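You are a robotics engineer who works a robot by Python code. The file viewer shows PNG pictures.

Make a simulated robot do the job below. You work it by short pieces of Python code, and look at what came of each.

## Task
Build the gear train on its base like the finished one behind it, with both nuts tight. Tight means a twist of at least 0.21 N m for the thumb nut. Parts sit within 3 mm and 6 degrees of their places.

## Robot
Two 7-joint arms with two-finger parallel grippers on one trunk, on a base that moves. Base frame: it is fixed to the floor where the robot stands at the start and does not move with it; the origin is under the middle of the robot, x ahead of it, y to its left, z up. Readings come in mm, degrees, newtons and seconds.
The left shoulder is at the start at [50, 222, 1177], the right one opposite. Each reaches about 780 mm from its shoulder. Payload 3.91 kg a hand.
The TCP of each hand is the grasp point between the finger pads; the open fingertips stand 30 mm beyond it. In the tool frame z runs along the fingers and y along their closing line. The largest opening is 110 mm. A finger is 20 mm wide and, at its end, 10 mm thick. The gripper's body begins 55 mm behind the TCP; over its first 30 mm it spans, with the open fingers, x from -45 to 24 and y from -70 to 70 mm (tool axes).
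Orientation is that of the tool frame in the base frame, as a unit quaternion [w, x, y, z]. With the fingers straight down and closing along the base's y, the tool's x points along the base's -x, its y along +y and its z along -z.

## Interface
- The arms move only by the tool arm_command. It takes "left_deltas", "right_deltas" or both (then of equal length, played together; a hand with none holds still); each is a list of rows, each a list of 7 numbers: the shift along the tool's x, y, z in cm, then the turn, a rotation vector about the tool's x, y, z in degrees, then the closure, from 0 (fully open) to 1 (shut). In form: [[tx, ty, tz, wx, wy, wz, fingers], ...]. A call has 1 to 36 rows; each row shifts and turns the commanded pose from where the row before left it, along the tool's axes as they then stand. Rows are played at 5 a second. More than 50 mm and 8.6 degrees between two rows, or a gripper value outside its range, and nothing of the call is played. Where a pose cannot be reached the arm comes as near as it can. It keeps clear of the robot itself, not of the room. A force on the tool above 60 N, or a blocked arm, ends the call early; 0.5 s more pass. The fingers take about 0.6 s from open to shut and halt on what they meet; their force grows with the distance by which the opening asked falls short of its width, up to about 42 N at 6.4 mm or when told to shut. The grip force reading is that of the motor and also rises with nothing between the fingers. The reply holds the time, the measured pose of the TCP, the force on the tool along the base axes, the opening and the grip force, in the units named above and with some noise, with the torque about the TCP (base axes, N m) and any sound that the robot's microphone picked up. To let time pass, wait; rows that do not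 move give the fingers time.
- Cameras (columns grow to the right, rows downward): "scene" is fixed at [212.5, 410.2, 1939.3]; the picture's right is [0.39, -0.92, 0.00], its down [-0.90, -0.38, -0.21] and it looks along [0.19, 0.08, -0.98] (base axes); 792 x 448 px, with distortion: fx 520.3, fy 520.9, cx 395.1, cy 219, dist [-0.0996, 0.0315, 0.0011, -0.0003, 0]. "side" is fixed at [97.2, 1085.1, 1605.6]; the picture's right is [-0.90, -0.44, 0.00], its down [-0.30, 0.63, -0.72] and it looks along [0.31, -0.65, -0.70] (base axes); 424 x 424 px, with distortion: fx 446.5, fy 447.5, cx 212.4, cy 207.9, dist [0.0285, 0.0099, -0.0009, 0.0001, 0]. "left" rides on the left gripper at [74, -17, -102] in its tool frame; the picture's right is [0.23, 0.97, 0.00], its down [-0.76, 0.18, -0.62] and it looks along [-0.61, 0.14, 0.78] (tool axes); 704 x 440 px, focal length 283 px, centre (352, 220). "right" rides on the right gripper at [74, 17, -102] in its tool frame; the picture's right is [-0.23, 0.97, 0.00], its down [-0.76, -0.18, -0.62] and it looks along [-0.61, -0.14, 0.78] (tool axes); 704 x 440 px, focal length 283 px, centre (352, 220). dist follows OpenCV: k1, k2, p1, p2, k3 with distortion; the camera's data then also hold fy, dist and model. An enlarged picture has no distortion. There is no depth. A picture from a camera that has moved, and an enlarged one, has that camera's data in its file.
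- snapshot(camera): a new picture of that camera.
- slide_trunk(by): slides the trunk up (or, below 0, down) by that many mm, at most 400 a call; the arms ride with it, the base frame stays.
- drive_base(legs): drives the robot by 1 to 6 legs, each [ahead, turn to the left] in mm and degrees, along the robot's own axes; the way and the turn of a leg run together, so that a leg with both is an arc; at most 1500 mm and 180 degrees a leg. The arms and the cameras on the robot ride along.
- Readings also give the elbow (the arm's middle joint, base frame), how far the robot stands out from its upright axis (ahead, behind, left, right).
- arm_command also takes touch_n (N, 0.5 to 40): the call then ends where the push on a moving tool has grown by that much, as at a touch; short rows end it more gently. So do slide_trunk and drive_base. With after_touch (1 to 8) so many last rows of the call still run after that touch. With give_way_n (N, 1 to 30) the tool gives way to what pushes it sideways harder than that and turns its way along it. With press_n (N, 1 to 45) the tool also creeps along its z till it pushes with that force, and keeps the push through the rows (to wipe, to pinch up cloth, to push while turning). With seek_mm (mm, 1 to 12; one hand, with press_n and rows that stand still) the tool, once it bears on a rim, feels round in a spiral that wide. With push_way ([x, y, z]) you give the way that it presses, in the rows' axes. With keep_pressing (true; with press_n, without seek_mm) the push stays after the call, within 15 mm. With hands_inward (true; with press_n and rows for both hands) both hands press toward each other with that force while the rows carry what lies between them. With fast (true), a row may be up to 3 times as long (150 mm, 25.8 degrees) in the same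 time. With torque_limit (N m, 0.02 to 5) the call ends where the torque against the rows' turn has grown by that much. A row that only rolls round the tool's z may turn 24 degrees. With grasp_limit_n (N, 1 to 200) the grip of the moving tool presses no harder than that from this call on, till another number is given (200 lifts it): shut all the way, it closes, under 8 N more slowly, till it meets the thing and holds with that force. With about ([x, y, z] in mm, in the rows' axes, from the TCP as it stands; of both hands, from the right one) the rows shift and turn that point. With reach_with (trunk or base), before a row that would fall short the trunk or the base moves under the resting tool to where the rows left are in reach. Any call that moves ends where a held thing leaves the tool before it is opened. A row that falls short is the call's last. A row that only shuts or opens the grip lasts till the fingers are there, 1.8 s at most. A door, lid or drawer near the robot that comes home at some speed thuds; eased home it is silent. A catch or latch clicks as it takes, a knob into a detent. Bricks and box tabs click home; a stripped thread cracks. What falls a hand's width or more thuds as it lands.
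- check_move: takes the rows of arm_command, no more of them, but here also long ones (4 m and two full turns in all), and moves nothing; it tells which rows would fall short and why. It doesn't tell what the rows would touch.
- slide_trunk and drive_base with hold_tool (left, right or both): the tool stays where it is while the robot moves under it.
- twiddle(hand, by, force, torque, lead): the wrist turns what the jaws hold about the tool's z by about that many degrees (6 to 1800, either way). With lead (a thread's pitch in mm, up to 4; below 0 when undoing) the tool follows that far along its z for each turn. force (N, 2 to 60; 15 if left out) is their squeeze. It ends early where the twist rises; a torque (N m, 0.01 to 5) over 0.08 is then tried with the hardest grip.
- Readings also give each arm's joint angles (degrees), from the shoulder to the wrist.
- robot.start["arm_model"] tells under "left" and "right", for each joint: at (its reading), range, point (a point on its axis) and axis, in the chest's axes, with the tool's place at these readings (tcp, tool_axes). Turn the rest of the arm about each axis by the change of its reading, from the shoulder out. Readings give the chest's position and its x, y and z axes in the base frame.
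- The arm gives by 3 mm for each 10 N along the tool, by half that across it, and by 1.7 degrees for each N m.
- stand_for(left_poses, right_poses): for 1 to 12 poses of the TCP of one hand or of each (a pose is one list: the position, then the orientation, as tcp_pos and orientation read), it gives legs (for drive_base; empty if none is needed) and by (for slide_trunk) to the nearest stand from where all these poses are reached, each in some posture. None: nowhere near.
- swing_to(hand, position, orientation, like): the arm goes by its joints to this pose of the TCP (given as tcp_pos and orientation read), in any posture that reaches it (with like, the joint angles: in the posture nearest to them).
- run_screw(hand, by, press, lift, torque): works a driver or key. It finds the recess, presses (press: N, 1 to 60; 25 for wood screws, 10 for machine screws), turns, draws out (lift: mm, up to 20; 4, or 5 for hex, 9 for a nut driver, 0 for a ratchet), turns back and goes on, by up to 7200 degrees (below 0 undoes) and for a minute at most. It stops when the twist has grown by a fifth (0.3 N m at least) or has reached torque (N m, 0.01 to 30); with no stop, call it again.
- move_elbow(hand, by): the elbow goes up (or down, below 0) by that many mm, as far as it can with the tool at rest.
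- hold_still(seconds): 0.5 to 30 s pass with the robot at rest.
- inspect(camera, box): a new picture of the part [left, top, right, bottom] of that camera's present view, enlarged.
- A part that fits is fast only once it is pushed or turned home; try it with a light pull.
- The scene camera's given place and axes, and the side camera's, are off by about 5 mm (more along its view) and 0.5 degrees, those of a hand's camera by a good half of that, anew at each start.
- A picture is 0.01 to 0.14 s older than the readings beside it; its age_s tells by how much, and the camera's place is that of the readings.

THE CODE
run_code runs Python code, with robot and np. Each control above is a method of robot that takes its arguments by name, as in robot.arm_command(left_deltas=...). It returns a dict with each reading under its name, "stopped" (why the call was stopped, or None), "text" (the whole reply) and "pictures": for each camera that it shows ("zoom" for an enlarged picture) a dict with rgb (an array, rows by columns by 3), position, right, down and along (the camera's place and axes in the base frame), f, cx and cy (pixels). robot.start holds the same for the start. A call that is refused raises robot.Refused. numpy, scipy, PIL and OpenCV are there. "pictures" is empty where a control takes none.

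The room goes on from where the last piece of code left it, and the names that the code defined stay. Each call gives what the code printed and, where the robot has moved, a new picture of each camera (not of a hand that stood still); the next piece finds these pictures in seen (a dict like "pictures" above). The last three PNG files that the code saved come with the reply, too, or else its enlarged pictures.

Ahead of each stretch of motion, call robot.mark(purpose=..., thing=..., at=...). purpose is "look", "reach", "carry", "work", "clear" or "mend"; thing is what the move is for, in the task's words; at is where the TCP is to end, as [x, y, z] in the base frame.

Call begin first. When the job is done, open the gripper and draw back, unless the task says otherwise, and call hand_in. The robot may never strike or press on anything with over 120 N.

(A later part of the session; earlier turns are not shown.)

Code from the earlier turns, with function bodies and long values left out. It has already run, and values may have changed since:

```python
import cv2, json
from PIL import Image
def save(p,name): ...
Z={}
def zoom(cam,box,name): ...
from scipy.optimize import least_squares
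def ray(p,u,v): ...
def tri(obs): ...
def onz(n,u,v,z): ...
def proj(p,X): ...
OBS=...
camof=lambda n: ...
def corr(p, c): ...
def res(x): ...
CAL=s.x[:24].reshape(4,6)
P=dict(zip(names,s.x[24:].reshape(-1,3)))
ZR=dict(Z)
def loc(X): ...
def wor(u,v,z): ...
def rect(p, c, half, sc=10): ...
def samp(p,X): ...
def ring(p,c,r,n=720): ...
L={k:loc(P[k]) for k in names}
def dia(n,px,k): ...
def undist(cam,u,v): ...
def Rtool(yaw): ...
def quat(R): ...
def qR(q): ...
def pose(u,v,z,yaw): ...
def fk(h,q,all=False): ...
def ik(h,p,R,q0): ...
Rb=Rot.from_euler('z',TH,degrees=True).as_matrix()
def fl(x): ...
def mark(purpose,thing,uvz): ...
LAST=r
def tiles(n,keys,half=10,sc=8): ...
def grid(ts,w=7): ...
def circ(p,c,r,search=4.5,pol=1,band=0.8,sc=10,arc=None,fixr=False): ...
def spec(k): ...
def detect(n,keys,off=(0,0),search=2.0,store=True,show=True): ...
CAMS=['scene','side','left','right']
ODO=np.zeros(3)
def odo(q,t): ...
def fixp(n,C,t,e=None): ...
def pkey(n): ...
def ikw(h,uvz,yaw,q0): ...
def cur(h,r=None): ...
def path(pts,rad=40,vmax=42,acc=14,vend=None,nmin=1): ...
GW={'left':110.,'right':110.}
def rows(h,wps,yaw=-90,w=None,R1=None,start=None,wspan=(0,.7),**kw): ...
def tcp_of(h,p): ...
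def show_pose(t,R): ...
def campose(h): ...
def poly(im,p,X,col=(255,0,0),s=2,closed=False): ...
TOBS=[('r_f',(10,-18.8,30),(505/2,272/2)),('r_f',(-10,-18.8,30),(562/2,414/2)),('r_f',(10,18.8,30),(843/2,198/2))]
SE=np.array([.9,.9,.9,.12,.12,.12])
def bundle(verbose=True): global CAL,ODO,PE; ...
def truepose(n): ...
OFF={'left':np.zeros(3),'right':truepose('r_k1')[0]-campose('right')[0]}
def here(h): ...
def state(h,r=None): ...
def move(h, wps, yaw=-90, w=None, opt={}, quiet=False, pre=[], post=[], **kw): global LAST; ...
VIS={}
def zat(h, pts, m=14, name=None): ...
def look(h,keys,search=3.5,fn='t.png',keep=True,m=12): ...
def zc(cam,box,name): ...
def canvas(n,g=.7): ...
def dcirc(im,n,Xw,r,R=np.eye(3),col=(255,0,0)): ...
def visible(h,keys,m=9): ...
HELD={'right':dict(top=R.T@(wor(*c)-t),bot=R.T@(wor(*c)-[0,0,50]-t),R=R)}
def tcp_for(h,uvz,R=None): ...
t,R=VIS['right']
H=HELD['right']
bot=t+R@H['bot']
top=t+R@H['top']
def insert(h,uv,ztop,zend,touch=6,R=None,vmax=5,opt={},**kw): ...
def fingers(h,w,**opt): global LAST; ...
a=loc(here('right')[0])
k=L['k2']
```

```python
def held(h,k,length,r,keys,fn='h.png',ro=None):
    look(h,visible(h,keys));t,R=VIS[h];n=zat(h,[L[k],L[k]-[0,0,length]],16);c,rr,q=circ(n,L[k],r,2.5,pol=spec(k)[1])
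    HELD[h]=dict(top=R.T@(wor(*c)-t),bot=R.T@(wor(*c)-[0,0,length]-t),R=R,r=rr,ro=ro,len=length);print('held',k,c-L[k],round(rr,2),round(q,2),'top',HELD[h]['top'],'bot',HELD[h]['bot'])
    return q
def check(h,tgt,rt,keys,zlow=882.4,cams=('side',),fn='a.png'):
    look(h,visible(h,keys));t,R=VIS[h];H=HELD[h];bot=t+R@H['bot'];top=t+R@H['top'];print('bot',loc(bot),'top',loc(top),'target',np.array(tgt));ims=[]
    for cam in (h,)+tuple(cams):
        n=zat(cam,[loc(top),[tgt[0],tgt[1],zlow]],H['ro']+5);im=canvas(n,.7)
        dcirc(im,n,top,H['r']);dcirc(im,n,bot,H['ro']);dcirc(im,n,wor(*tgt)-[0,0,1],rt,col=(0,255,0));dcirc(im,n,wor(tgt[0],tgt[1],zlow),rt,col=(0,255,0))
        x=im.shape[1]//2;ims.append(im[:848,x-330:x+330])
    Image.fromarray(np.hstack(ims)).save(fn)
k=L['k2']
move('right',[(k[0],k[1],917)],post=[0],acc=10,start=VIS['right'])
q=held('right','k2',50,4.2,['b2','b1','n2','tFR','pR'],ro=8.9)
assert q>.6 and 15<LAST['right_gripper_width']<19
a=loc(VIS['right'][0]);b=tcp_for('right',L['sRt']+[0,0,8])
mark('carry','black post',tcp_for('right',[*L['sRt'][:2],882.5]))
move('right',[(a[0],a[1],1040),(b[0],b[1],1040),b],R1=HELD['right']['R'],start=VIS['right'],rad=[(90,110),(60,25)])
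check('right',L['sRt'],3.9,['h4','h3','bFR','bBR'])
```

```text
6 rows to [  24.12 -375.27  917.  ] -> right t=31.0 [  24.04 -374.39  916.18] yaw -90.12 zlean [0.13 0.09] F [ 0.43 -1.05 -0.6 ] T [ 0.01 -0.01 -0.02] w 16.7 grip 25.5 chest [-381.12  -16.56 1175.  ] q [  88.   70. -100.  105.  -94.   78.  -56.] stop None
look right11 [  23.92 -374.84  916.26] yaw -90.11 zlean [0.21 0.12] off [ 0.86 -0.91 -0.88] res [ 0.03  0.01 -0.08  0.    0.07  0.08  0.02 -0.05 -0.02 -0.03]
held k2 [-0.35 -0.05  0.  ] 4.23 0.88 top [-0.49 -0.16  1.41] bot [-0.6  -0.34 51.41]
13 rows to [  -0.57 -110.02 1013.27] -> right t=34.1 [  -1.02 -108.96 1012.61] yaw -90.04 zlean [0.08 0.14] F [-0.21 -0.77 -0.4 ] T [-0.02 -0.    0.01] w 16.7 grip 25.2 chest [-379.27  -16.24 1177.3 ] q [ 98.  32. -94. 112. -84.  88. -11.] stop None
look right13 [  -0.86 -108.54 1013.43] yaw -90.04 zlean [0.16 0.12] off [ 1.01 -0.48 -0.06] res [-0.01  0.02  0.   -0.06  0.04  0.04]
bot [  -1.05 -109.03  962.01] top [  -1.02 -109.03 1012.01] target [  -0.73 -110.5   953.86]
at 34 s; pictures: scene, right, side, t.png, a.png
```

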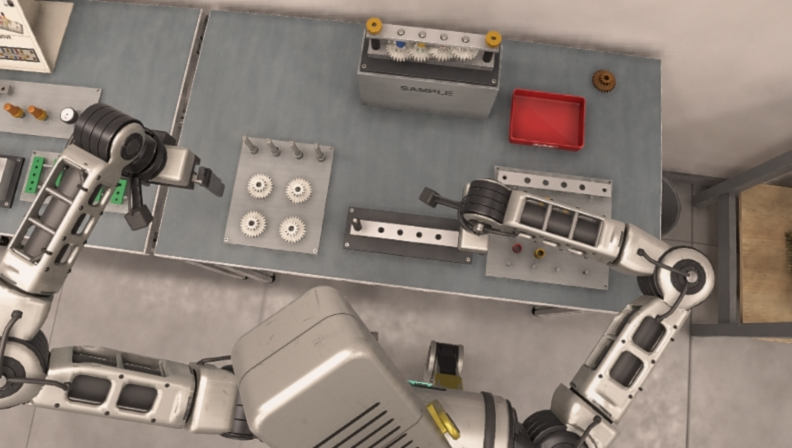

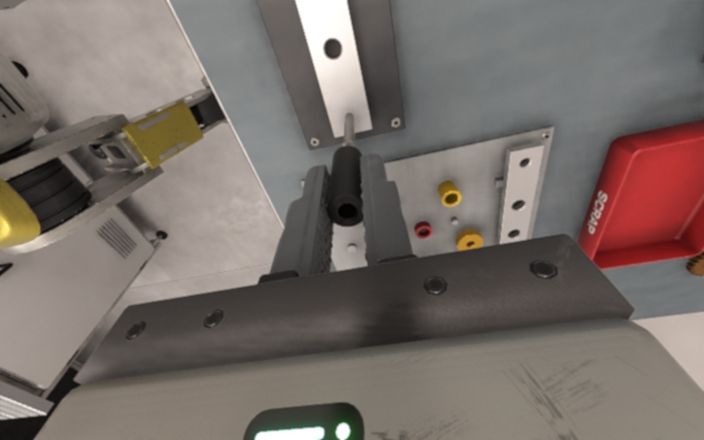

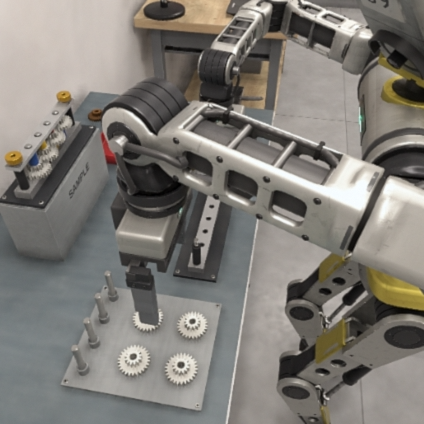

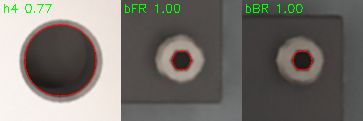

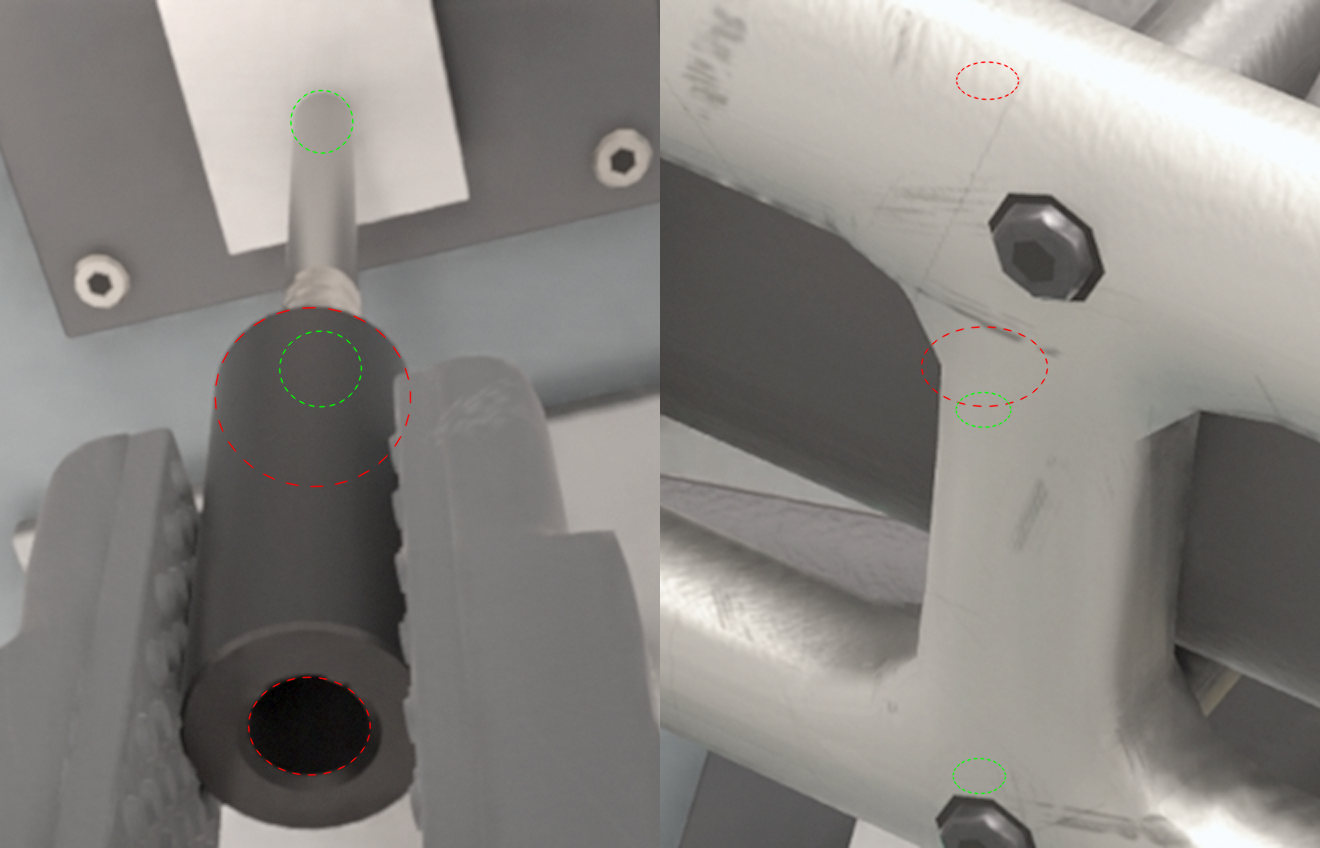

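```python
r=insert('right',L['sRt'][:2],954,879.5);print(r['text'][-400:])
# path of the left arm's coming swing, by the model only
q0=np.array(LAST['left_joint angles']);k=L['shA']
for like in([101,55,-104,73,97,-86,-71],[120,50,-85,73,110,-90,-71]):
    q1,e=ikw('left',(k[0],k[1],1030),-90,like);print(q1,e)
    Rc=np.array(LAST['chest axes']).T;c=np.array(LAST['chest position'])
    for f in np.linspace(0,1,9):
        p,R,pts=fk('left',q0+(q1-q0)*f,True);print(loc(c+Rc@p).round(0),R[:,2],loc(c+Rc@pts[3]).round(0))
```

```text
19 rows to [  -0.57 -110.02  930.91] -> right t=38.5 [  -0.26 -112.24  934.14] yaw -90.12 zlean [0.23 0.1 ] F [-0.62 -0.35  0.7 ] T [-0.01  0.01 -0.01] w 16.7 grip 25.1 chest [-379.39  -16.31 1176.8 ] q [  91.   31. -101.  112.  -94.   80.  -11.] stop stopped in row 19 (right hand): the force on the tool changed by as much as was asked; the commanded pose now lies on the row's line, as far along as the tool got
    {'stopped in row 19 (right hand)': "the force on the tool changed by as much as was asked; the commanded pose now lies on the row's line, as far along as the tool got"}
bottom now [  -0.4  -112.74  882.72]
l left (down, up): [-419.0, 64.0]
robot x, y, heading: [45.5, 348.6, 14.0]
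stands out: [437.0, 293.0, 532.0, 421.0]
chest position: [43.9, 349.6, 1176.8]
chest axes: [[0.9709, 0.2396, 0.0001], [-0.2396, 0.9709, 0.0], [-0.0001, 0.0, 1.0]]
stopped in row 19 (right hand): the force on the tool changed by as much as was asked; the commanded pose now lies on the row's line, as far along as the tool got
[ 103.58   54.85 -103.41   72.72   98.08  -90.19  -71.41] 0.0006219457009900962
[ -19.  359. 1196.] [ 0.  0. -1.] [-294.  443. 1354.]
[ -28.  420. 1175.] [ 0.07 -0.11 -0.99] [-324.  470. 1312.]
[ -31.  458. 1135.] [ 0.11 -0.22 -0.97] [-334.  490. 1264.]
[ -19.  467. 1086.] [ 0.12 -0.32 -0.94] [-324.  500. 1217.]
[   6.  453. 1041.] [ 0.1  -0.39 -0.92] [-296.  501. 1180.]
[  39.  425. 1010.] [ 0.05 -0.4  -0.92] [-255.  494. 1159.]
[ 76. 392. 996.] [-0.   -0.34 -0.94] [-209.  479. 1159.]
[ 112.  367. 1002.] [-0.03 -0.21 -0.98] [-166.  458. 1179.]
[ 146.  358. 1030.] [-0.  0. -1.] [-133.  431. 1216.]
[ 102.85   54.94 -102.21   72.72   97.49  -90.63  -71.35] 0.0016574898332818943
[ -19.  359. 1196.] [ 0.  0. -1.] [-294.  443. 1354.]
[ -28.  420. 1175.] [ 0.07 -0.11 -0.99] [-324.  470. 1312.]
[ -30.  458. 1135.] [ 0.11 -0.22 -0.97] [-334.  490. 1264.]
[ -19.  468. 1087.] [ 0.12 -0.32 -0.94] [-324.  500. 1217.]
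[   6.  455. 1042.] [ 0.1  -0.38 -0.92] [-296.  501. 1180.]
[  39.  426. 1011.] [ 0.05 -0.39 -0.92] [-255.  494. 1159.]
[ 76. 394. 997.] [-0.   -0.34 -0.94] [-209.  480. 1158.]
[ 112.  368. 1002.] [-0.03 -0.21 -0.98] [-166.  458. 1177.]
[ 146.  358. 1030.] [-0.  0. -1.] [-133.  432. 1214.]
at 38 s; pictures: scene, right, side
```

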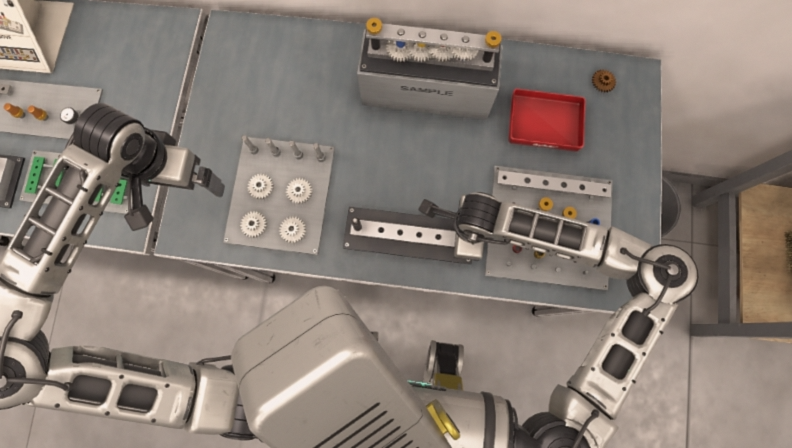

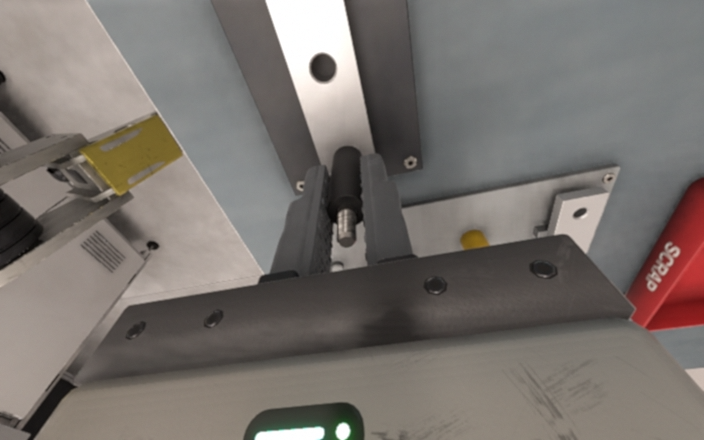

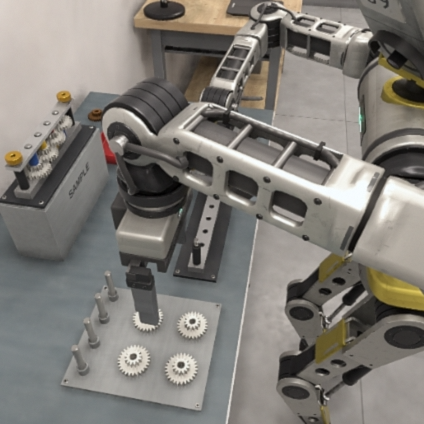

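```python
n=look('right',visible('right',['h4','bBR','tBL','pL']),fn=None)
a=loc(VIS['right'][0]);mark('clear','black post',a);fingers('right',31)
k=L['b2'];mark('reach','blue spacer',(k[0],k[1],904))
move('right',[(a[0],a[1],1005),(k[0],k[1],1005),(k[0],k[1],938)],start=VIS['right'],rad=[(60,70),(90,50)])
k=L['shA'];mark('reach','shaft',(k[0],k[1],945))
LAST=robot.swing_to(hand='left',position=fl(wor(k[0],k[1],1040)),orientation=fl(quat(Rtool(-90))),like=[101,55,-104,73,97,-86,-71]);state('left')
im=rect('s_tray',[55,-297,869],(120,130),4).copy()
for u in range(-60,180,20): cv2.putText(im,str(u),(0,int((175-u)*4)+4),0,.4,(255,0,0));cv2.line(im,(30,int((175-u)*4)),(1040,int((175-u)*4)),(200,120,120))
for v in range(-420,-160,20): cv2.putText(im,str(v),(int((-167-v)*4)-15,12),0,.4,(255,0,0));cv2.line(im,(int((-167-v)*4),15),(int((-167-v)*4),960),(200,120,120))
Image.fromarray(im).save('a.png')
```

```text
look right16 [  -0.61 -110.98  934.22] yaw -89.99 zlean [0.27 0.17] off [0.67 0.77 0.02] res [-0.13  0.08  0.15 -0.1   0.02  0.01 -0.04 -0.  ]
right t=39.0 [  -0.57 -111.11  934.13] yaw -90.13 zlean [0.22 0.1 ] F [ 0.6  -0.06 -0.6 ] T [ 0.    0.01 -0.01] w 31.6 grip 0.0 chest [-379.29  -16.34 1176.8 ] q [  91.   31. -101.  112.  -94.   80.  -11.] stop None
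    {'left_mean force': [0.15, -0.38, 0.28], 'right_mean force': [0.21, -0.23, 0.17]}
13 rows to [  67.42 -383.84  938.  ] -> right t=41.9 [  67.8  -382.39  937.61] yaw -89.96 zlean [-0.19 -0.25] F [-0.12 -0.8   0.3 ] T [0.03 0.01 0.01] w 31.6 grip 0.2 chest [-379.22  -17.19 1175.5 ] q [  91.   63. -100.   93.  -90.   81.  -61.] stop None
left t=45.7 [ 145.92  359.2  1040.24] yaw -89.70 zlean [-0.07  0.03] F [-0.22 -0.04  0.7 ] T [-0.   -0.04  0.02] w 110.0 grip 0.1 chest [-379.08  -16.71 1176.7 ] q [101.  55. -98.  72.  96. -94. -71.] stop None
at 46 s; pictures: scene, right, left, side, a.png
```

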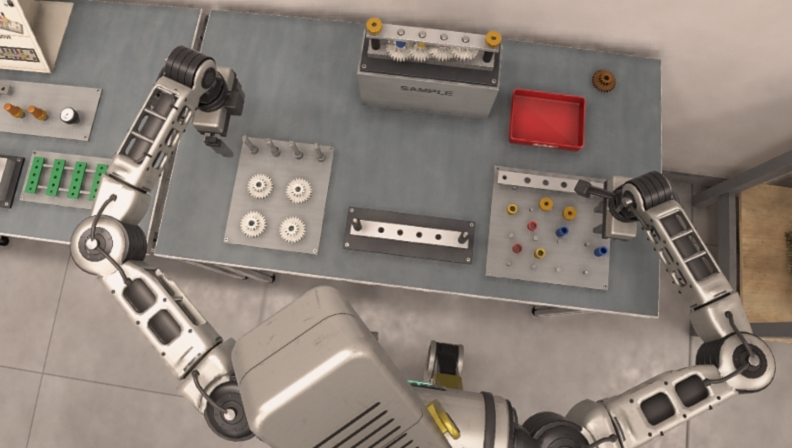

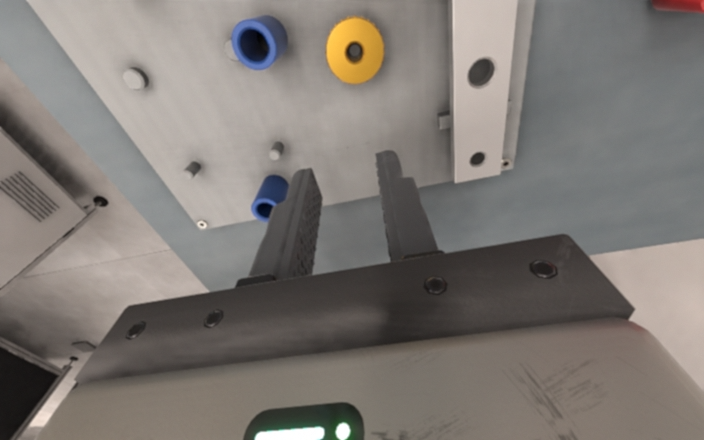

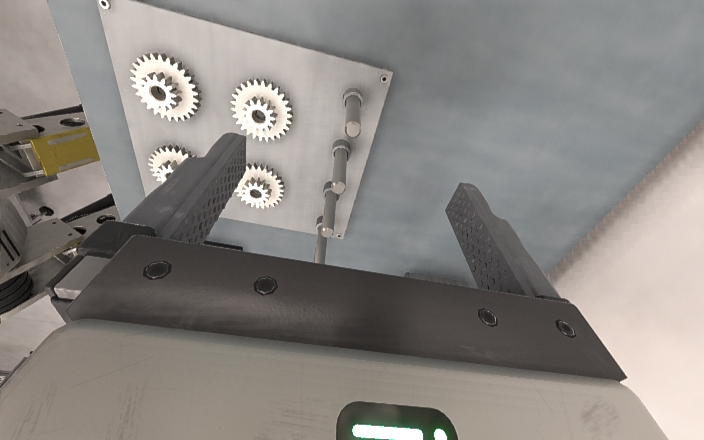

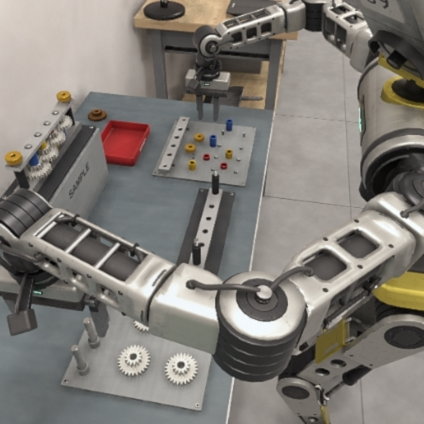

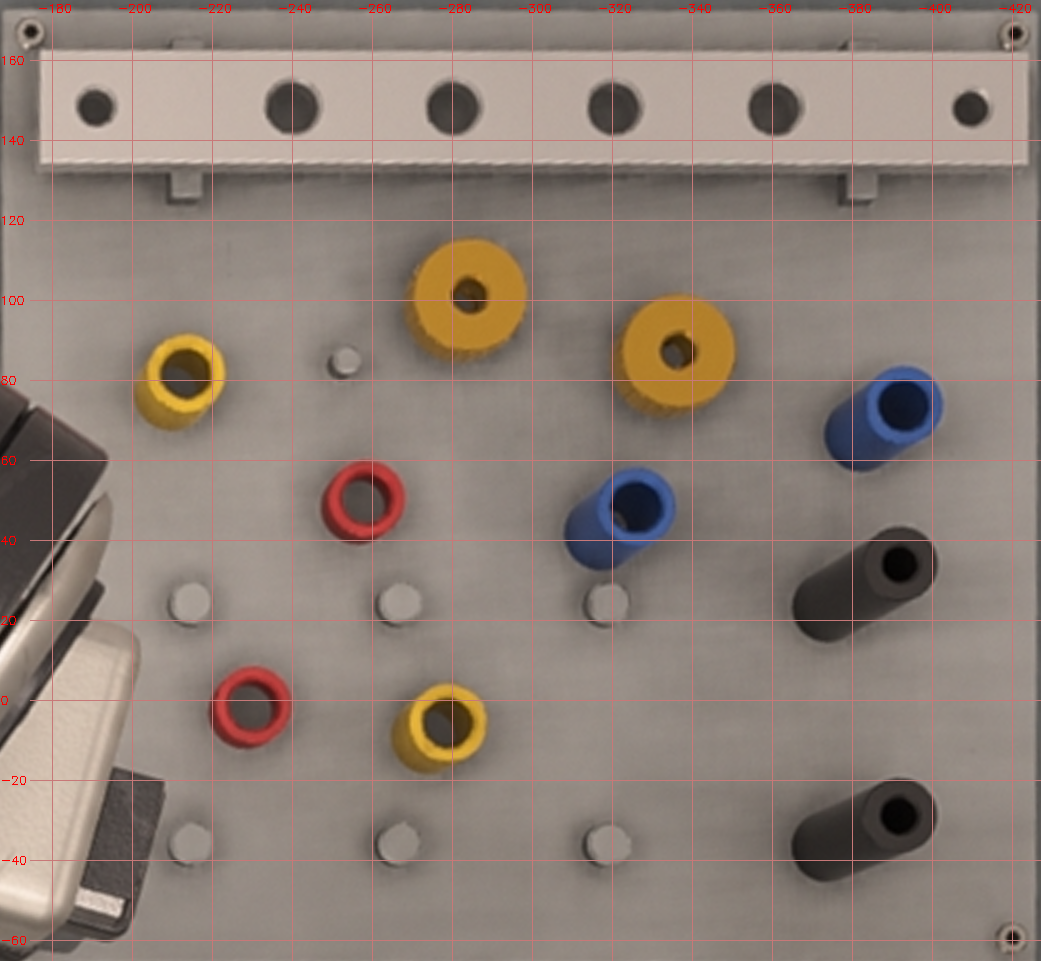

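```python
n=look('right',visible('right',['b1','n2','tFR','pR','p4']))
x=loc(onz(fixp(n,CAL,ODO,PE[pkey(n)])|dict(f=283.3,cx=352,cy=220),265,210,L['b2'][2]));print(x)
n=zat('right',[x],20);c,rr,q=circ(n,x,6.1,3);print(c,rr,q)
zc('scene',[480,155,630,300],'s_tray2');save(Z['s_tray2'],'a.png');zc('side',[150,95,260,205],'d_tray2')
print(circ('s_tray2',c,6.1,3),circ('d_tray2',c,6.1,3))
L['b3']=c;P['b3']=wor(*c)
ts=detect('s_tray2',['b1','r1','r2','y1','y2','n1','n2','pL','p1','tFL','tFR'],search=2)
n=look('left',visible('left',['gA','gC','gFL','shA','shB','shC']),fn='b.png')
save(zc('left',[190,110,500,260],'l_f'),'c.png')
```

```text
look right17 [  68.34 -383.76  937.85] yaw -90.03 zlean [-0.07 -0.26] off [ 1.14 -0.7   0.27] res [ 0.06  0.1  -0.07 -0.13 -0.03 -0.05  0.03  0.    0.05  0.09]
[   9.65 -402.29  893.72]
[  10.41 -402.82  893.72] 6.227817941641242 0.7252747252747253
(array([  10.43, -402.74,  893.72]), np.float64(6.082275333912469), np.float64(0.8131868131868132)) (array([  10.43, -402.85,  893.72]), np.float64(5.793560119746162), np.float64(0.5714285714285714))
s_tray2 b1 [-0.24 -0.09] 6.39 0.74
s_tray2 r1 [ 0.01 -0.07] 6.7 0.49
s_tray2 r2 [0.04 0.06] 6.54 0.66
s_tray2 y1 [ 0.06 -0.01] 6.1 0.93
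s_tray2 y2 [0.06 0.05] 6.11 0.78
s_tray2 n1 [-0.11  0.15] 4.31 0.78
s_tray2 n2 [0.08 0.02] 4.27 0.77
s_tray2 pL [-0.08  0.15] 4.39 0.7
s_tray2 p1 [0.01 0.1 ] 6.31 0.75
s_tray2 tFL [0.04 0.09] 1.44 0.8
s_tray2 tFR [ 0.09 -0.01] 1.47 0.88
look left19 [ 146.17  358.22 1040.43] yaw -89.72 zlean [-0.12  0.  ] off [ 0.25 -0.99  0.19] res [ 0.02  0.04 -0.05  0.01  0.1   0.04 -0.09  0.07  0.01 -0.12]
at 46 s; pictures: a.png, b.png, c.png
```

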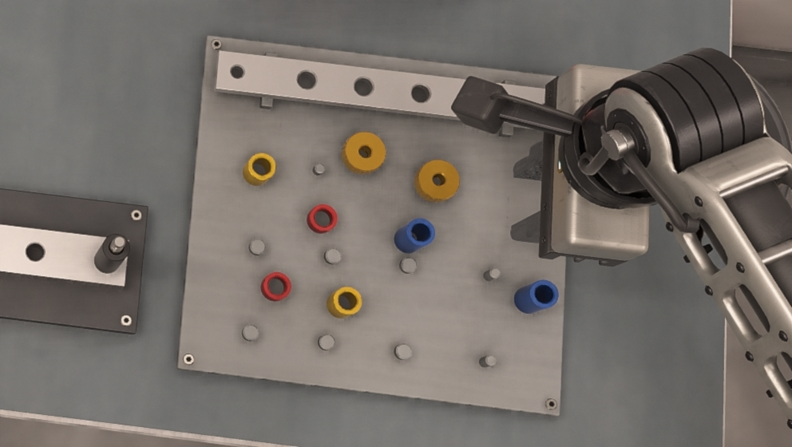

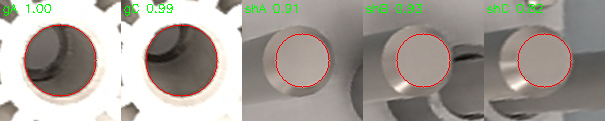

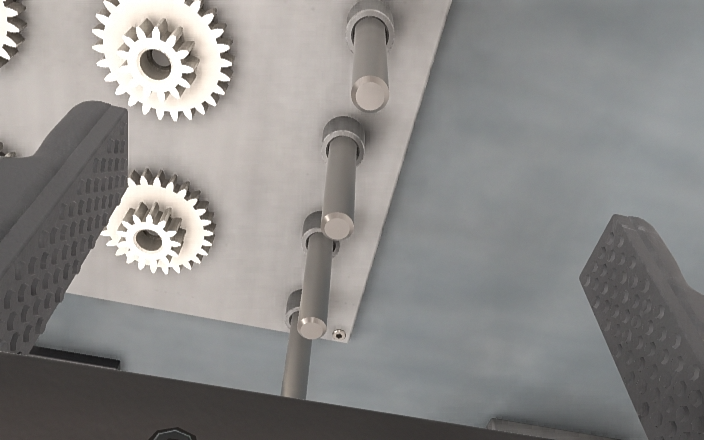

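```python
TOBS+=[('l_f',(10,-55.6,30),(127,108)),('l_f',(-10,-55.6,30),(128,192)),('l_f',(10,55.6,30),(614,215)),('l_f',(-10,55.6,30),(580,278))]
t,R=truepose('l_f')
for n,x,uv in TOBS[3:]: print(proj(n,t+R@x),uv)
for k in('r1','r2','b1'): OBS['s_tray2'].pop(k)
b3off=L['b3']-L['tFR'];bundle();L['b3']=L['tFR']+b3off;P['b3']=wor(*L['b3'])
VIS['left']=truepose('left19');VIS['right']=truepose('right17');print(show_pose(*VIS['left']))
k=L['shA']
move('left',[(k[0],k[1],942)],w=28,post=[0],acc=10,start=VIS['left'],opt=dict(grasp_limit_n=35))
q=held('left','shA',79,4.5,['gA','gC','gFL'],ro=5.9)
```

```text
[125.28 111.66] (127, 108)
[125.18 193.6 ] (128, 192)
[611.56 216.69] (614, 215)
[575.34 282.85] (580, 278)
rms 0.8808368147422634 max 16.03063516705548
[[ 1.43 -4.2   0.05  0.1  -0.39  0.23]
 [ 1.78 -2.01  5.87 -0.17  0.25 -0.1 ]
 [-1.41 -0.29  1.76  0.01 -0.   -0.09]
 [ 2.11 -0.5   1.94  0.04 -0.01  0.44]] [-0.28 -1.01 -0.08]
left [ -94.  344. 1298.] [ 0.05 -0.43 -0.13  0.08 -0.   -0.09]
left [-151.  -61. 1298.] [-0.14 -0.6  -0.29 -0.04  0.09  0.02]
left [ 128.  433. 1142.] [ 0.23  0.88  0.35 -0.02 -0.03 -0.02]
right [-303. -326. 1293.] [ 0.56 -0.22  0.56 -0.04 -0.04  0.03]
right [-177.   49. 1292.] [ 0.16 -0.15 -0.9  -0.   -0.06  0.04]
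right [  17.  181. 1118.] [-0.15 -0.34 -0.19  0.03 -0.03  0.03]
right [  18.  180. 1037.] [-0.34 -0.02 -0.29  0.01 -0.02 -0.  ]
right [  15.  -34. 1116.] [ 0.53  0.36  0.09 -0.03  0.03  0.04]
right [  16.  -38. 1036.] [-0.2  -0.28 -0.75  0.05  0.08 -0.09]
right [ -19. -300. 1020.] [-0.1  -0.89  0.44  0.02 -0.04 -0.02]
right [ -18. -305. 1064.] [-0.19  0.12 -0.54 -0.02  0.04 -0.02]
right [  40. -300. 1019.] [0.23 0.13 0.67 0.02 0.03 0.01]
right [  40. -303. 1056.] [ 0.21 -0.25  0.5   0.04  0.04  0.06]
right [  85. -309. 1039.] [ 0.47  0.58 -0.32 -0.01 -0.01  0.08]
b1 [  41.89 -318.    894.35]; b2 [  66.66 -383.28  894.35]; bBL [ 36.59 124.71 869.27]; bBR [  35.96 -129.46  869.26]; bFL [-37.45 124.9  869.26]; bFR [ -38.1  -129.26  869.26]; gA [ 65.09 327.92 884.14]; gB [ 64.9  242.78 884.13]; gBR [168.11 189.6  867.1 ]; gC [-18.98 327.95 884.13]; gD [-20.19 242.97 884.12]; gFL [-57.84 381.25 867.1 ]; gFR [-58.33 190.02 867.11]; h1 [ -0.7   57.12 882.43]; h2 [ -0.79  17.53 882.44]; h3 [ -0.9  -22.11 882.45]; h4 [ -0.94 -61.7  882.44]; k1 [ -36.6  -374.53  915.45]; k2 [  23.42 -374.71  915.45]; n1 [  97.4  -281.15  880.29]; n2 [  83.46 -332.6   880.29]; p1 [ 143.84 -237.36  880.2 ]; p2 [ 143.77 -277.08  880.2 ]; p3 [ 143.67 -316.63  880.2 ]; p4 [ 143.57 -356.29  880.2 ]; pL [ 143.95 -188.71  880.2 ]; pR [ 143.49 -404.93  880.2 ]; r1 [  -2.9  -228.63  874.58]; r2 [  48.48 -256.66  874.59]; sLt [ -0.66 105.87 954.38]; sRt [  -1.18 -110.31  954.38]; shA [145.36 357.66 943.86]; shB [145.13 307.48 943.89]; shC [145.05 257.47 943.91]; shD [144.86 207.54 943.92]; tBL [ 167.22 -174.93  867.11]; tBR [ 166.59 -421.04  867.09]; tFL [ -59.2  -174.22  867.13]; tFR [ -59.78 -420.42  867.1 ]; y1 [  -9.01 -274.56  884.43]; y2 [  77.1  -210.22  884.43]
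[ 146.29  358.33 1040.54] yaw -89.70 zlean [-0.11  0.  ]
9 rows to [145.36 357.66 942.  ] -> left t=48.8 [145.2  356.22 941.51] yaw -90.20 zlean [-0.04  0.21] F [-0.22 -0.04  0.4 ] T [-0.02  0.01 -0.01] w 10.9 grip 35.5 chest [-379.21  -16.78 1176.9 ] q [  92.   55. -102.   73.   94.  -81.  -71.] stop None
look left20 [145.4  356.66 941.34] yaw -90.16 zlean [-0.02  0.19] off [ 0.46 -0.54  0.02] res [ 0.   -0.01  0.    0.02]
held shA [ 0.04 -0.33  0.  ] 4.65 0.81 top [ 0.68 -0.   -2.52] bot [ 0.42  0.03 76.48]
at 49 s; pictures: scene, left, side, t.png
```

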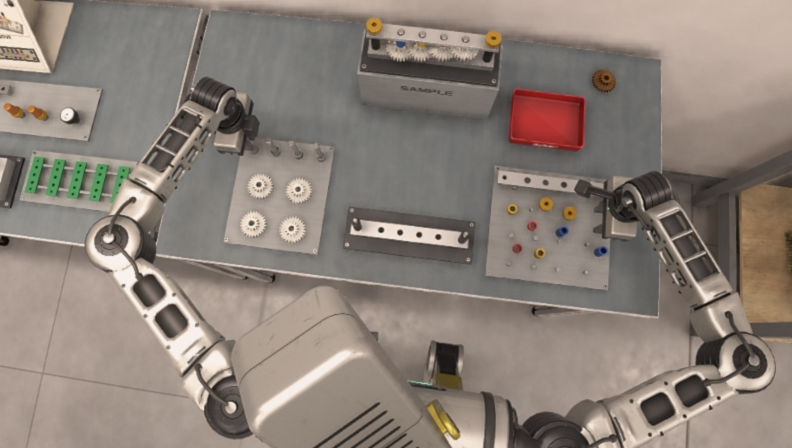

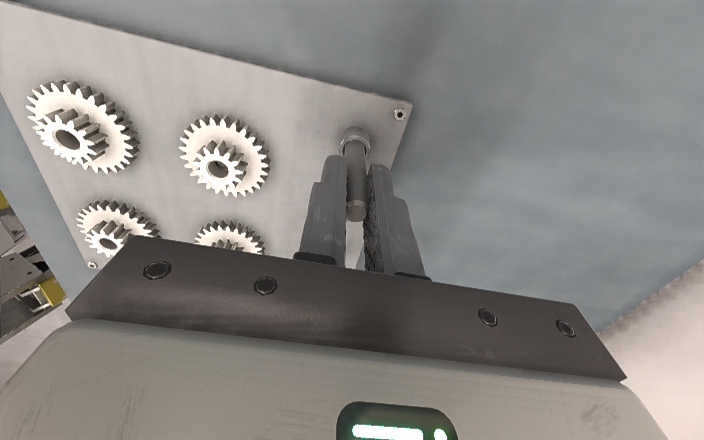

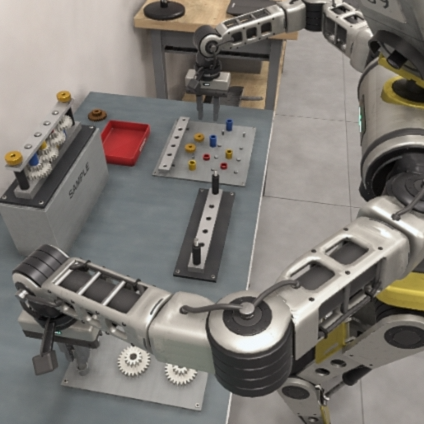

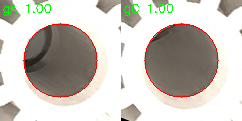

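```python
def carry(h,thing,tgt,zseat,zt,rad,gap=6):
    a=loc(VIS[h][0]);b=tcp_for(h,np.array(tgt)+[0,0,gap])
    mark('carry',thing,tcp_for(h,[tgt[0],tgt[1],zseat]))
    return move(h,[(a[0],a[1],zt),(b[0],b[1],zt),b],R1=HELD[h]['R'],start=VIS[h],rad=rad)
carry('left','shaft',L['h4'],867,1048,[(70,70),(110,60)],gap=7)
check('left',L['h4']+[0,0,1],6.1,['h3','h2','bFR','bBR','tBL','pL'])
```

```text
18 rows to [ -0.94 -62.37 965.92] -> left t=52.8 [ -2.77 -61.24 966.31] yaw -90.19 zlean [-0.12  0.06] F [ 0.44  0.09 -1.  ] T [0.01 0.02 0.04] w 10.9 grip 35.1 chest [-379.11  -16.81 1176.4 ] q [  96.    9. -100.   97.   95.  -80.   -1.] stop None
look left22 [ -0.62 -61.65 965.42] yaw -89.40 zlean [-0.46  0.31] off [ 2.61 -0.95 -0.87] res [-0.15  0.8  -1.32  0.44  1.53 -1.2 ]
bot [ -1.21 -60.82 888.94] top [ -0.61 -60.99 967.94] target [ -0.94 -61.7  883.44]
at 53 s; pictures: scene, left, side, t.png, a.png
```

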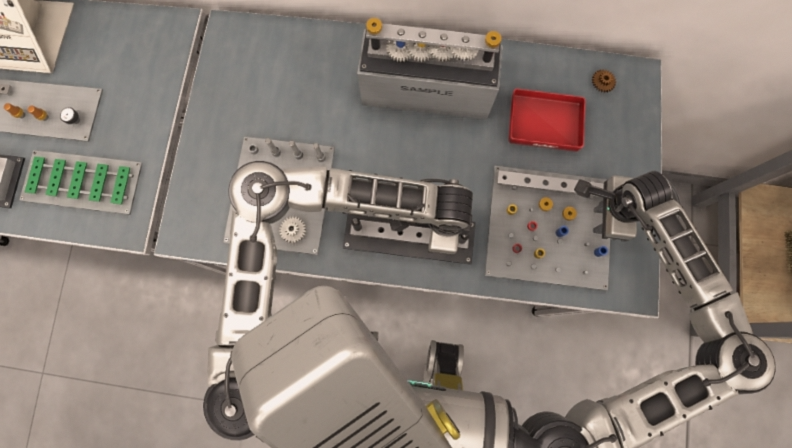

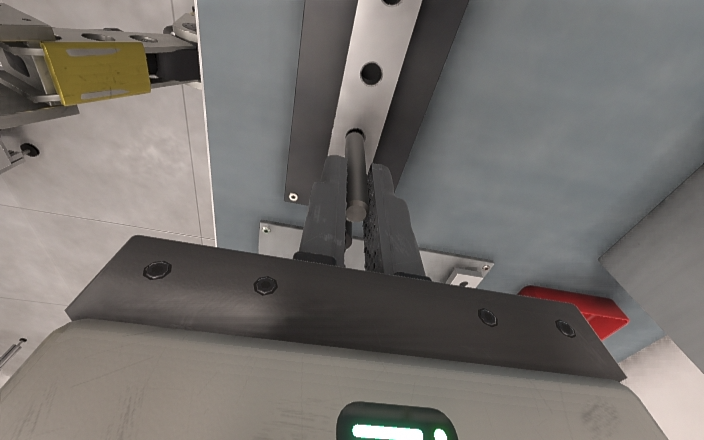

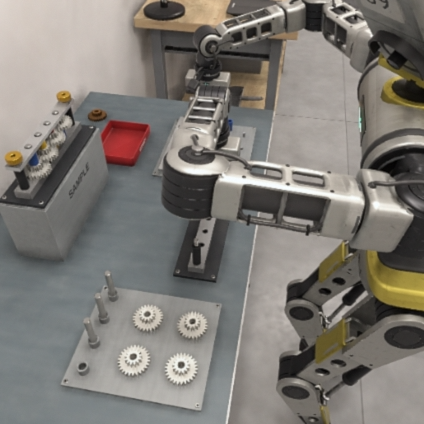

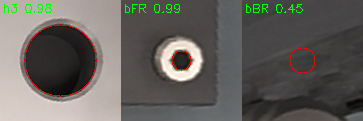

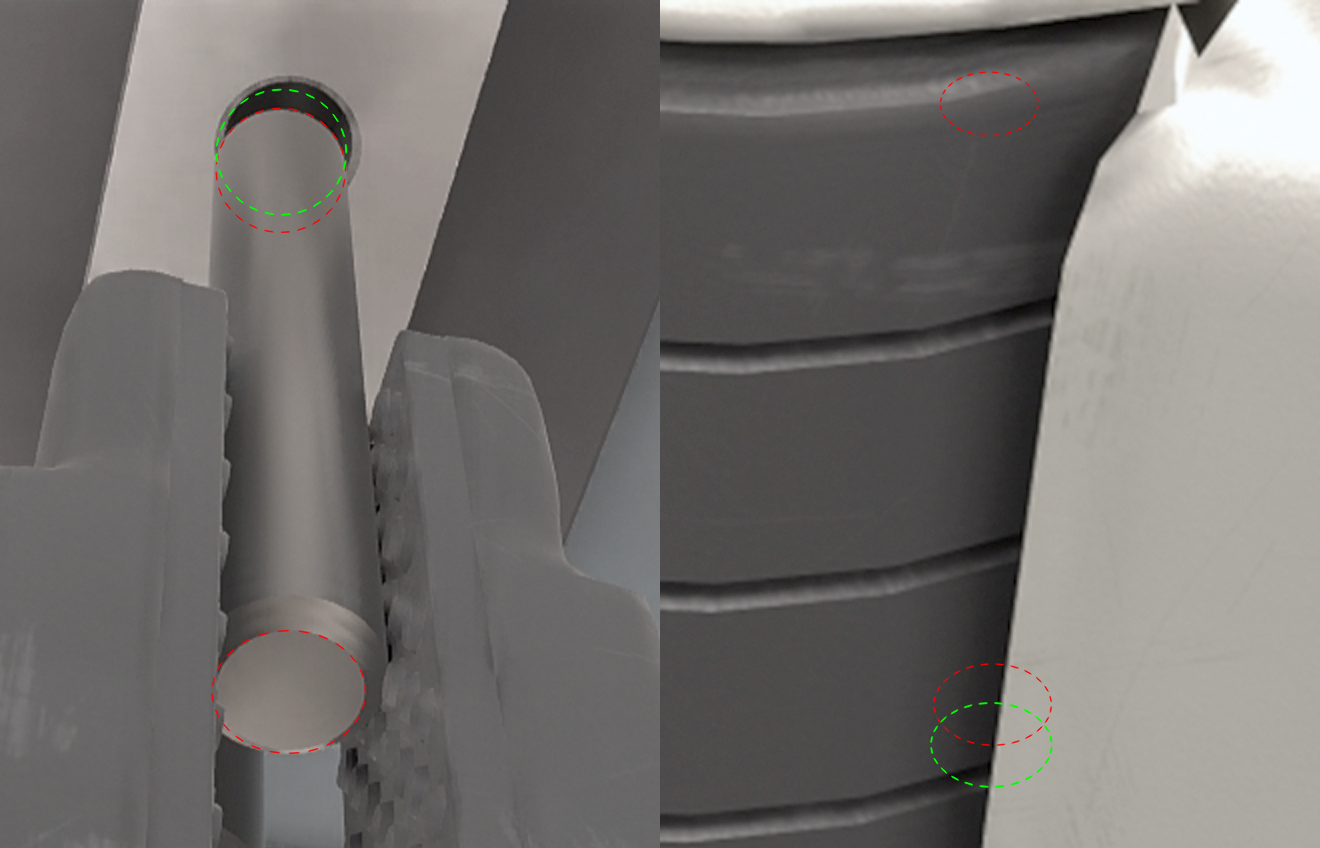

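```python
del OBS['left22'];PE.pop(pkey('left22'))
def visible(h,keys):
    p0=robot.snapshot(camera=h)['pictures'][h];p=corr(p0,CAL[CAMS.index(h)]);t,R=tcp_of(h,p0);out=[];w=LAST[h+'_gripper_width']
    c=R.T@(p['position']-t)
    for k in keys:
        mm=spec(k)[0]+1.5;X=np.array([P[k]+[a,b,0] for a,b in((mm,0),(-mm,0),(0,mm),(0,-mm))]);uv=proj(p,X)
        if not((P[k]-p['position'])@p['along']>30 and uv.min()>2 and uv[:,0].max()<702): continue
        x=c+((X-t)@R-c)[:,None]*np.linspace(0,1,300)[:,None]
        fing=(abs(x[...,0])<10)&(abs(x[...,1])>w/2)&(abs(x[...,1])<w/2+np.where(x[...,2]>8,10,16))&(x[...,2]<30)
        body=(x[...,0]<24)&(x[...,0]>-45)&(abs(x[...,1])<70)&(x[...,2]<-55)
        if not(fing|body).any(): out.append(k)
    return out
def look(h,keys,search=3.5,fn='t.png',keep=True,m=12):
    n=zat(h,[L[k] for k in keys],m);ob={};ts=[]
    for k in keys:
        r_,pol=spec(k);c,rr,q=circ(n,L[k],r_,search,pol)
        ok=q>=.7 and abs(rr-r_)<.6
        if ok: ob[k]=tuple(proj(n,wor(*c)))
        im=rect(n,c,10,6).copy();cv2.circle(im,(60,60),int(round(rr*6)),(255,0,0),1);cv2.putText(im,f'{k} {q:.2f}',(2,12),0,.4,(0,255,0) if ok else (255,0,0),1);ts.append(im)
    if fn: Image.fromarray(grid(ts,len(ts))).save(fn)
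    while True:
        ks=list(ob);X=np.array([P[k] for k in ks]);uv=np.array([ob[k] for k in ks])
        def f(e):
            q=fixp(n,CAL,ODO,e);dep=(X-q['position'])@q['along'];return np.r_[((proj(q,X)-uv)*(dep/q['f'])[:,None]/.12).ravel(),e/SE]
        s=least_squares(f,np.zeros(6));e=np.linalg.norm(s.fun[:-6].reshape(-1,2),axis=1)*.12
        if e.max()<.35 or len(ks)<3: break
        print('drop',ks[e.argmax()],e);ob.pop(ks[e.argmax()])
    PE[pkey(n)]=s.x;Z[n]=fixp(n,CAL,ODO,s.x)
    if keep: OBS[n]=ob
    t,R=truepose(n);OFF[h]=t-tcp_of(h,ZR[n])[0];VIS[h]=(t,R)
    print('look',n,ks,show_pose(t,R),'off',Rb.T@OFF[h],'res',e)
    assert e.max()<.4 and abs(OFF[h]).max()<4
    return n
look('left',visible('left',['h3','h2','bFR','bBR','tBL','tFL']))
t,R=VIS['left'];print(loc(t+R@HELD['left']['bot']))
r=insert('left',L['h4'][:2],883,863,touch=8,vmax=3)
```

```text
look left25 ['h3', 'bFR', 'tBL', 'tFL'] [ -1.83 -61.85 966.4 ] yaw -90.06 zlean [0.07 0.07] off [ 1.4  -1.15  0.12] res [0.08 0.07 0.06 0.12]
[ -1.7  -61.33 889.92]
10 rows to [ -0.94 -62.37 939.48] -> left t=55.6 [  0.93 -63.14 943.21] yaw -90.16 zlean [-0.06  0.14] F [1.08 0.53 0.8 ] T [-0.02 -0.    0.  ] w 10.9 grip 34.8 chest [-379.18  -16.68 1176.4 ] q [  93.    8. -102.   96.   92.  -79.   -1.] stop stopped in row 10 (left hand): the force on the tool changed by as much as was asked; the commanded pose now lies on the row's line, as far along as the tool got
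    {'stopped in row 10 (left hand)': "the force on the tool changed by as much as was asked; the commanded pose now lies on the row's line, as far along as the tool got"}
bottom now [  0.88 -62.53 866.74]
at 56 s; pictures: scene, left, side, t.png
```

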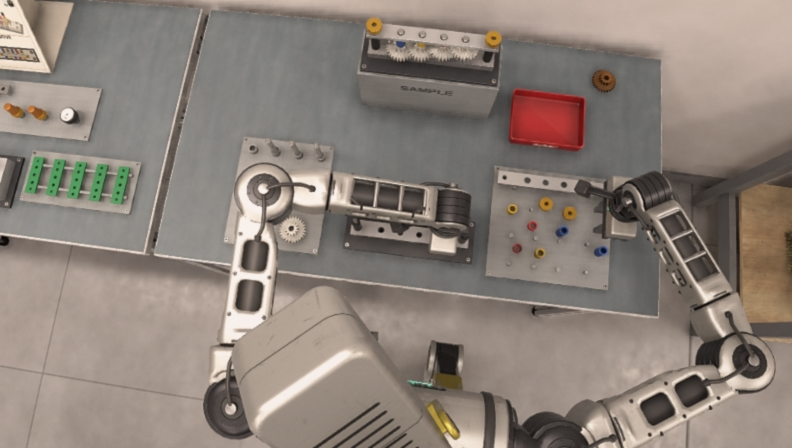

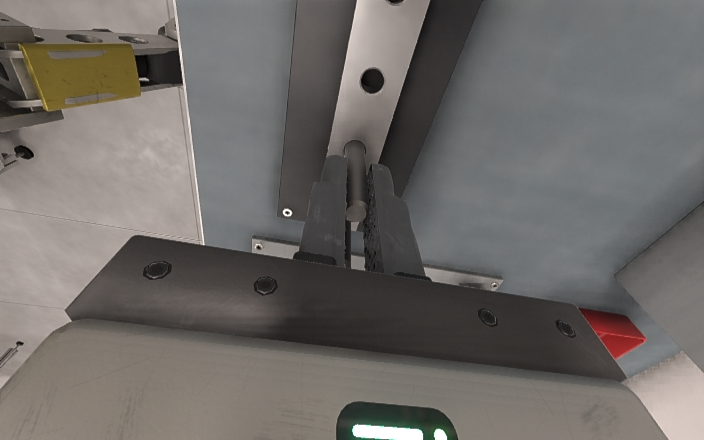

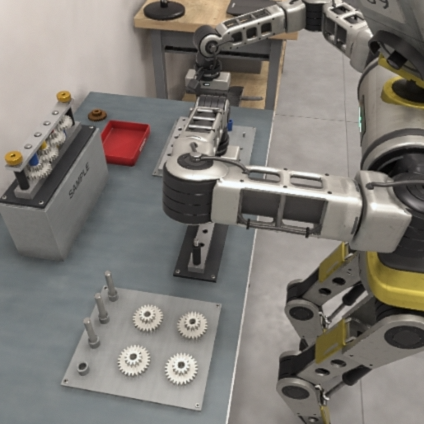

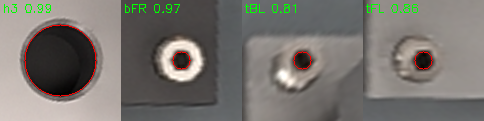

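```python
def release(h,thing,w,keys):
    look(h,visible(h,keys),fn=None);t,R=VIS[h];print('seat',loc(t+R@HELD[h]['bot']))
    mark('clear',thing,loc(t));fingers(h,w)
def state(h,r=None):
    r=r or LAST
    print(f"{h} t={r['time_s']} {show_pose(*here(h))} F {Rb.T@r.get(h+'_mean force',r[h+'_ft_force'])} T {Rb.T@r[h+'_torque']} w {r[h+'_gripper_width']} grip {r[h+'_finger_force']} q {np.round(r[h+'_joint angles'])} stop {r['stopped']}")
    ex={k:v for k,v in r.items() if k not in robot.start and 'joints allow' not in k and 'mean force' not in k and 'stopped' not in k}
    if ex: print('   ',ex)
GK=['gA','gB','gC','gD','gFL','gFR','gBR']
def fetch_shaft(key,hole):
    h='left';a=loc(VIS[h][0]);k=L[key];mark('reach','shaft',(k[0],k[1],942))
    move(h,[(a[0],a[1],1012),(k[0],k[1],1012),(k[0],k[1],943)],start=VIS[h],rad=[(45,60),(60,40)])
    look(h,visible(h,GK+[key]))
    move(h,[(k[0],k[1],loc(VIS[h][0])[2])],w=20,post=[0],start=VIS[h])
    q=held(h,key,79,4.5,GK,ro=5.9);assert q>.6 and 9.5<LAST['left_gripper_width']<12.5
    carry(h,'shaft',L[hole],867,1052,[(70,70),(50,70)],gap=7)
release('left','shaft',28,['h3','bFR','tFL'])
fetch_shaft('shB','h3')
check('left',L['h3']+[0,0,1],6.1,['h2','h1','bFR','bBR','tBL','tFL'],cams=())
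```

```text
look left26 ['h3', 'bFR', 'tFL'] [ -0.71 -62.94 942.96] yaw -90.10 zlean [-0.05  0.13] off [-0.24 -0.95 -0.14] res [0.03 0.1  0.08]
seat [ -0.75 -62.35 866.48]
left t=56.1 [ -0.71 -62.94 942.96] yaw -90.16 zlean [-0.06  0.14] F [0.09 0.13 0.38] T [ 0.01 -0.    0.03] w 28.1 grip 0.0 q [  93.    8. -102.   96.   92.  -79.   -1.] stop None
16 rows to [145.13 307.48 943.  ] -> left t=59.7 [146.16 306.96 942.84] yaw -90.22 zlean [0.02 0.02] F [0.02 0.82 0.2 ] T [-0.04  0.    0.02] w 28.1 grip 0.0 q [  92.   52. -101.   77.   93.  -81.  -63.] stop None
look left27 ['gA', 'gB', 'gC', 'gD', 'shB'] [146.31 307.54 943.3 ] yaw -90.14 zlean [ 0.03 -0.02] off [-0.09 -0.36  0.32] res [0.06 0.11 0.1  0.05 0.12]
2 rows to [145.13 307.48 943.3 ] -> left t=60.7 [144.73 306.74 944.1 ] yaw -90.21 zlean [ 0.04 -0.05] F [-0.04 -0.51  0.7 ] T [ 0.02  0.01 -0.04] w 11.1 grip 34.9 q [  92.   52. -101.   78.   93.  -81.  -63.] stop None
look left28 ['gA', 'gB', 'gC', 'gD'] [145.63 307.33 943.64] yaw -90.13 zlean [ 0.08 -0.  ] off [ 0.81  0.22 -0.14] res [0.01 0.01 0.03 0.04]
held shB [ 0.57 -0.31  0.  ] 4.6 0.76 top [-0.15  0.07 -0.25] bot [-0.15 -0.04 78.75]
16 rows to [ -0.97 -21.96 968.2 ] -> left t=64.2 [ -1.86 -21.91 967.72] yaw -90.35 zlean [-0.08 -0.06] F [ 0.52  0.38 -0.5 ] T [-0.   -0.01  0.  ] w 11.1 grip 35.9 q [  96.   16. -100.  104.   94.  -80.   -2.] stop None
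look left30 ['h2', 'bFR'] [ -2.06 -22.81 968.11] yaw -90.21 zlean [-0.05 -0.12] off [ 0.6  -0.68  0.26] res [0.04 0.05]
bot [ -2.17 -23.12 889.36] top [ -1.99 -22.96 968.36] target [ -0.9  -22.11 883.45]
at 64 s; pictures: scene, left, side, t.png, a.png
```

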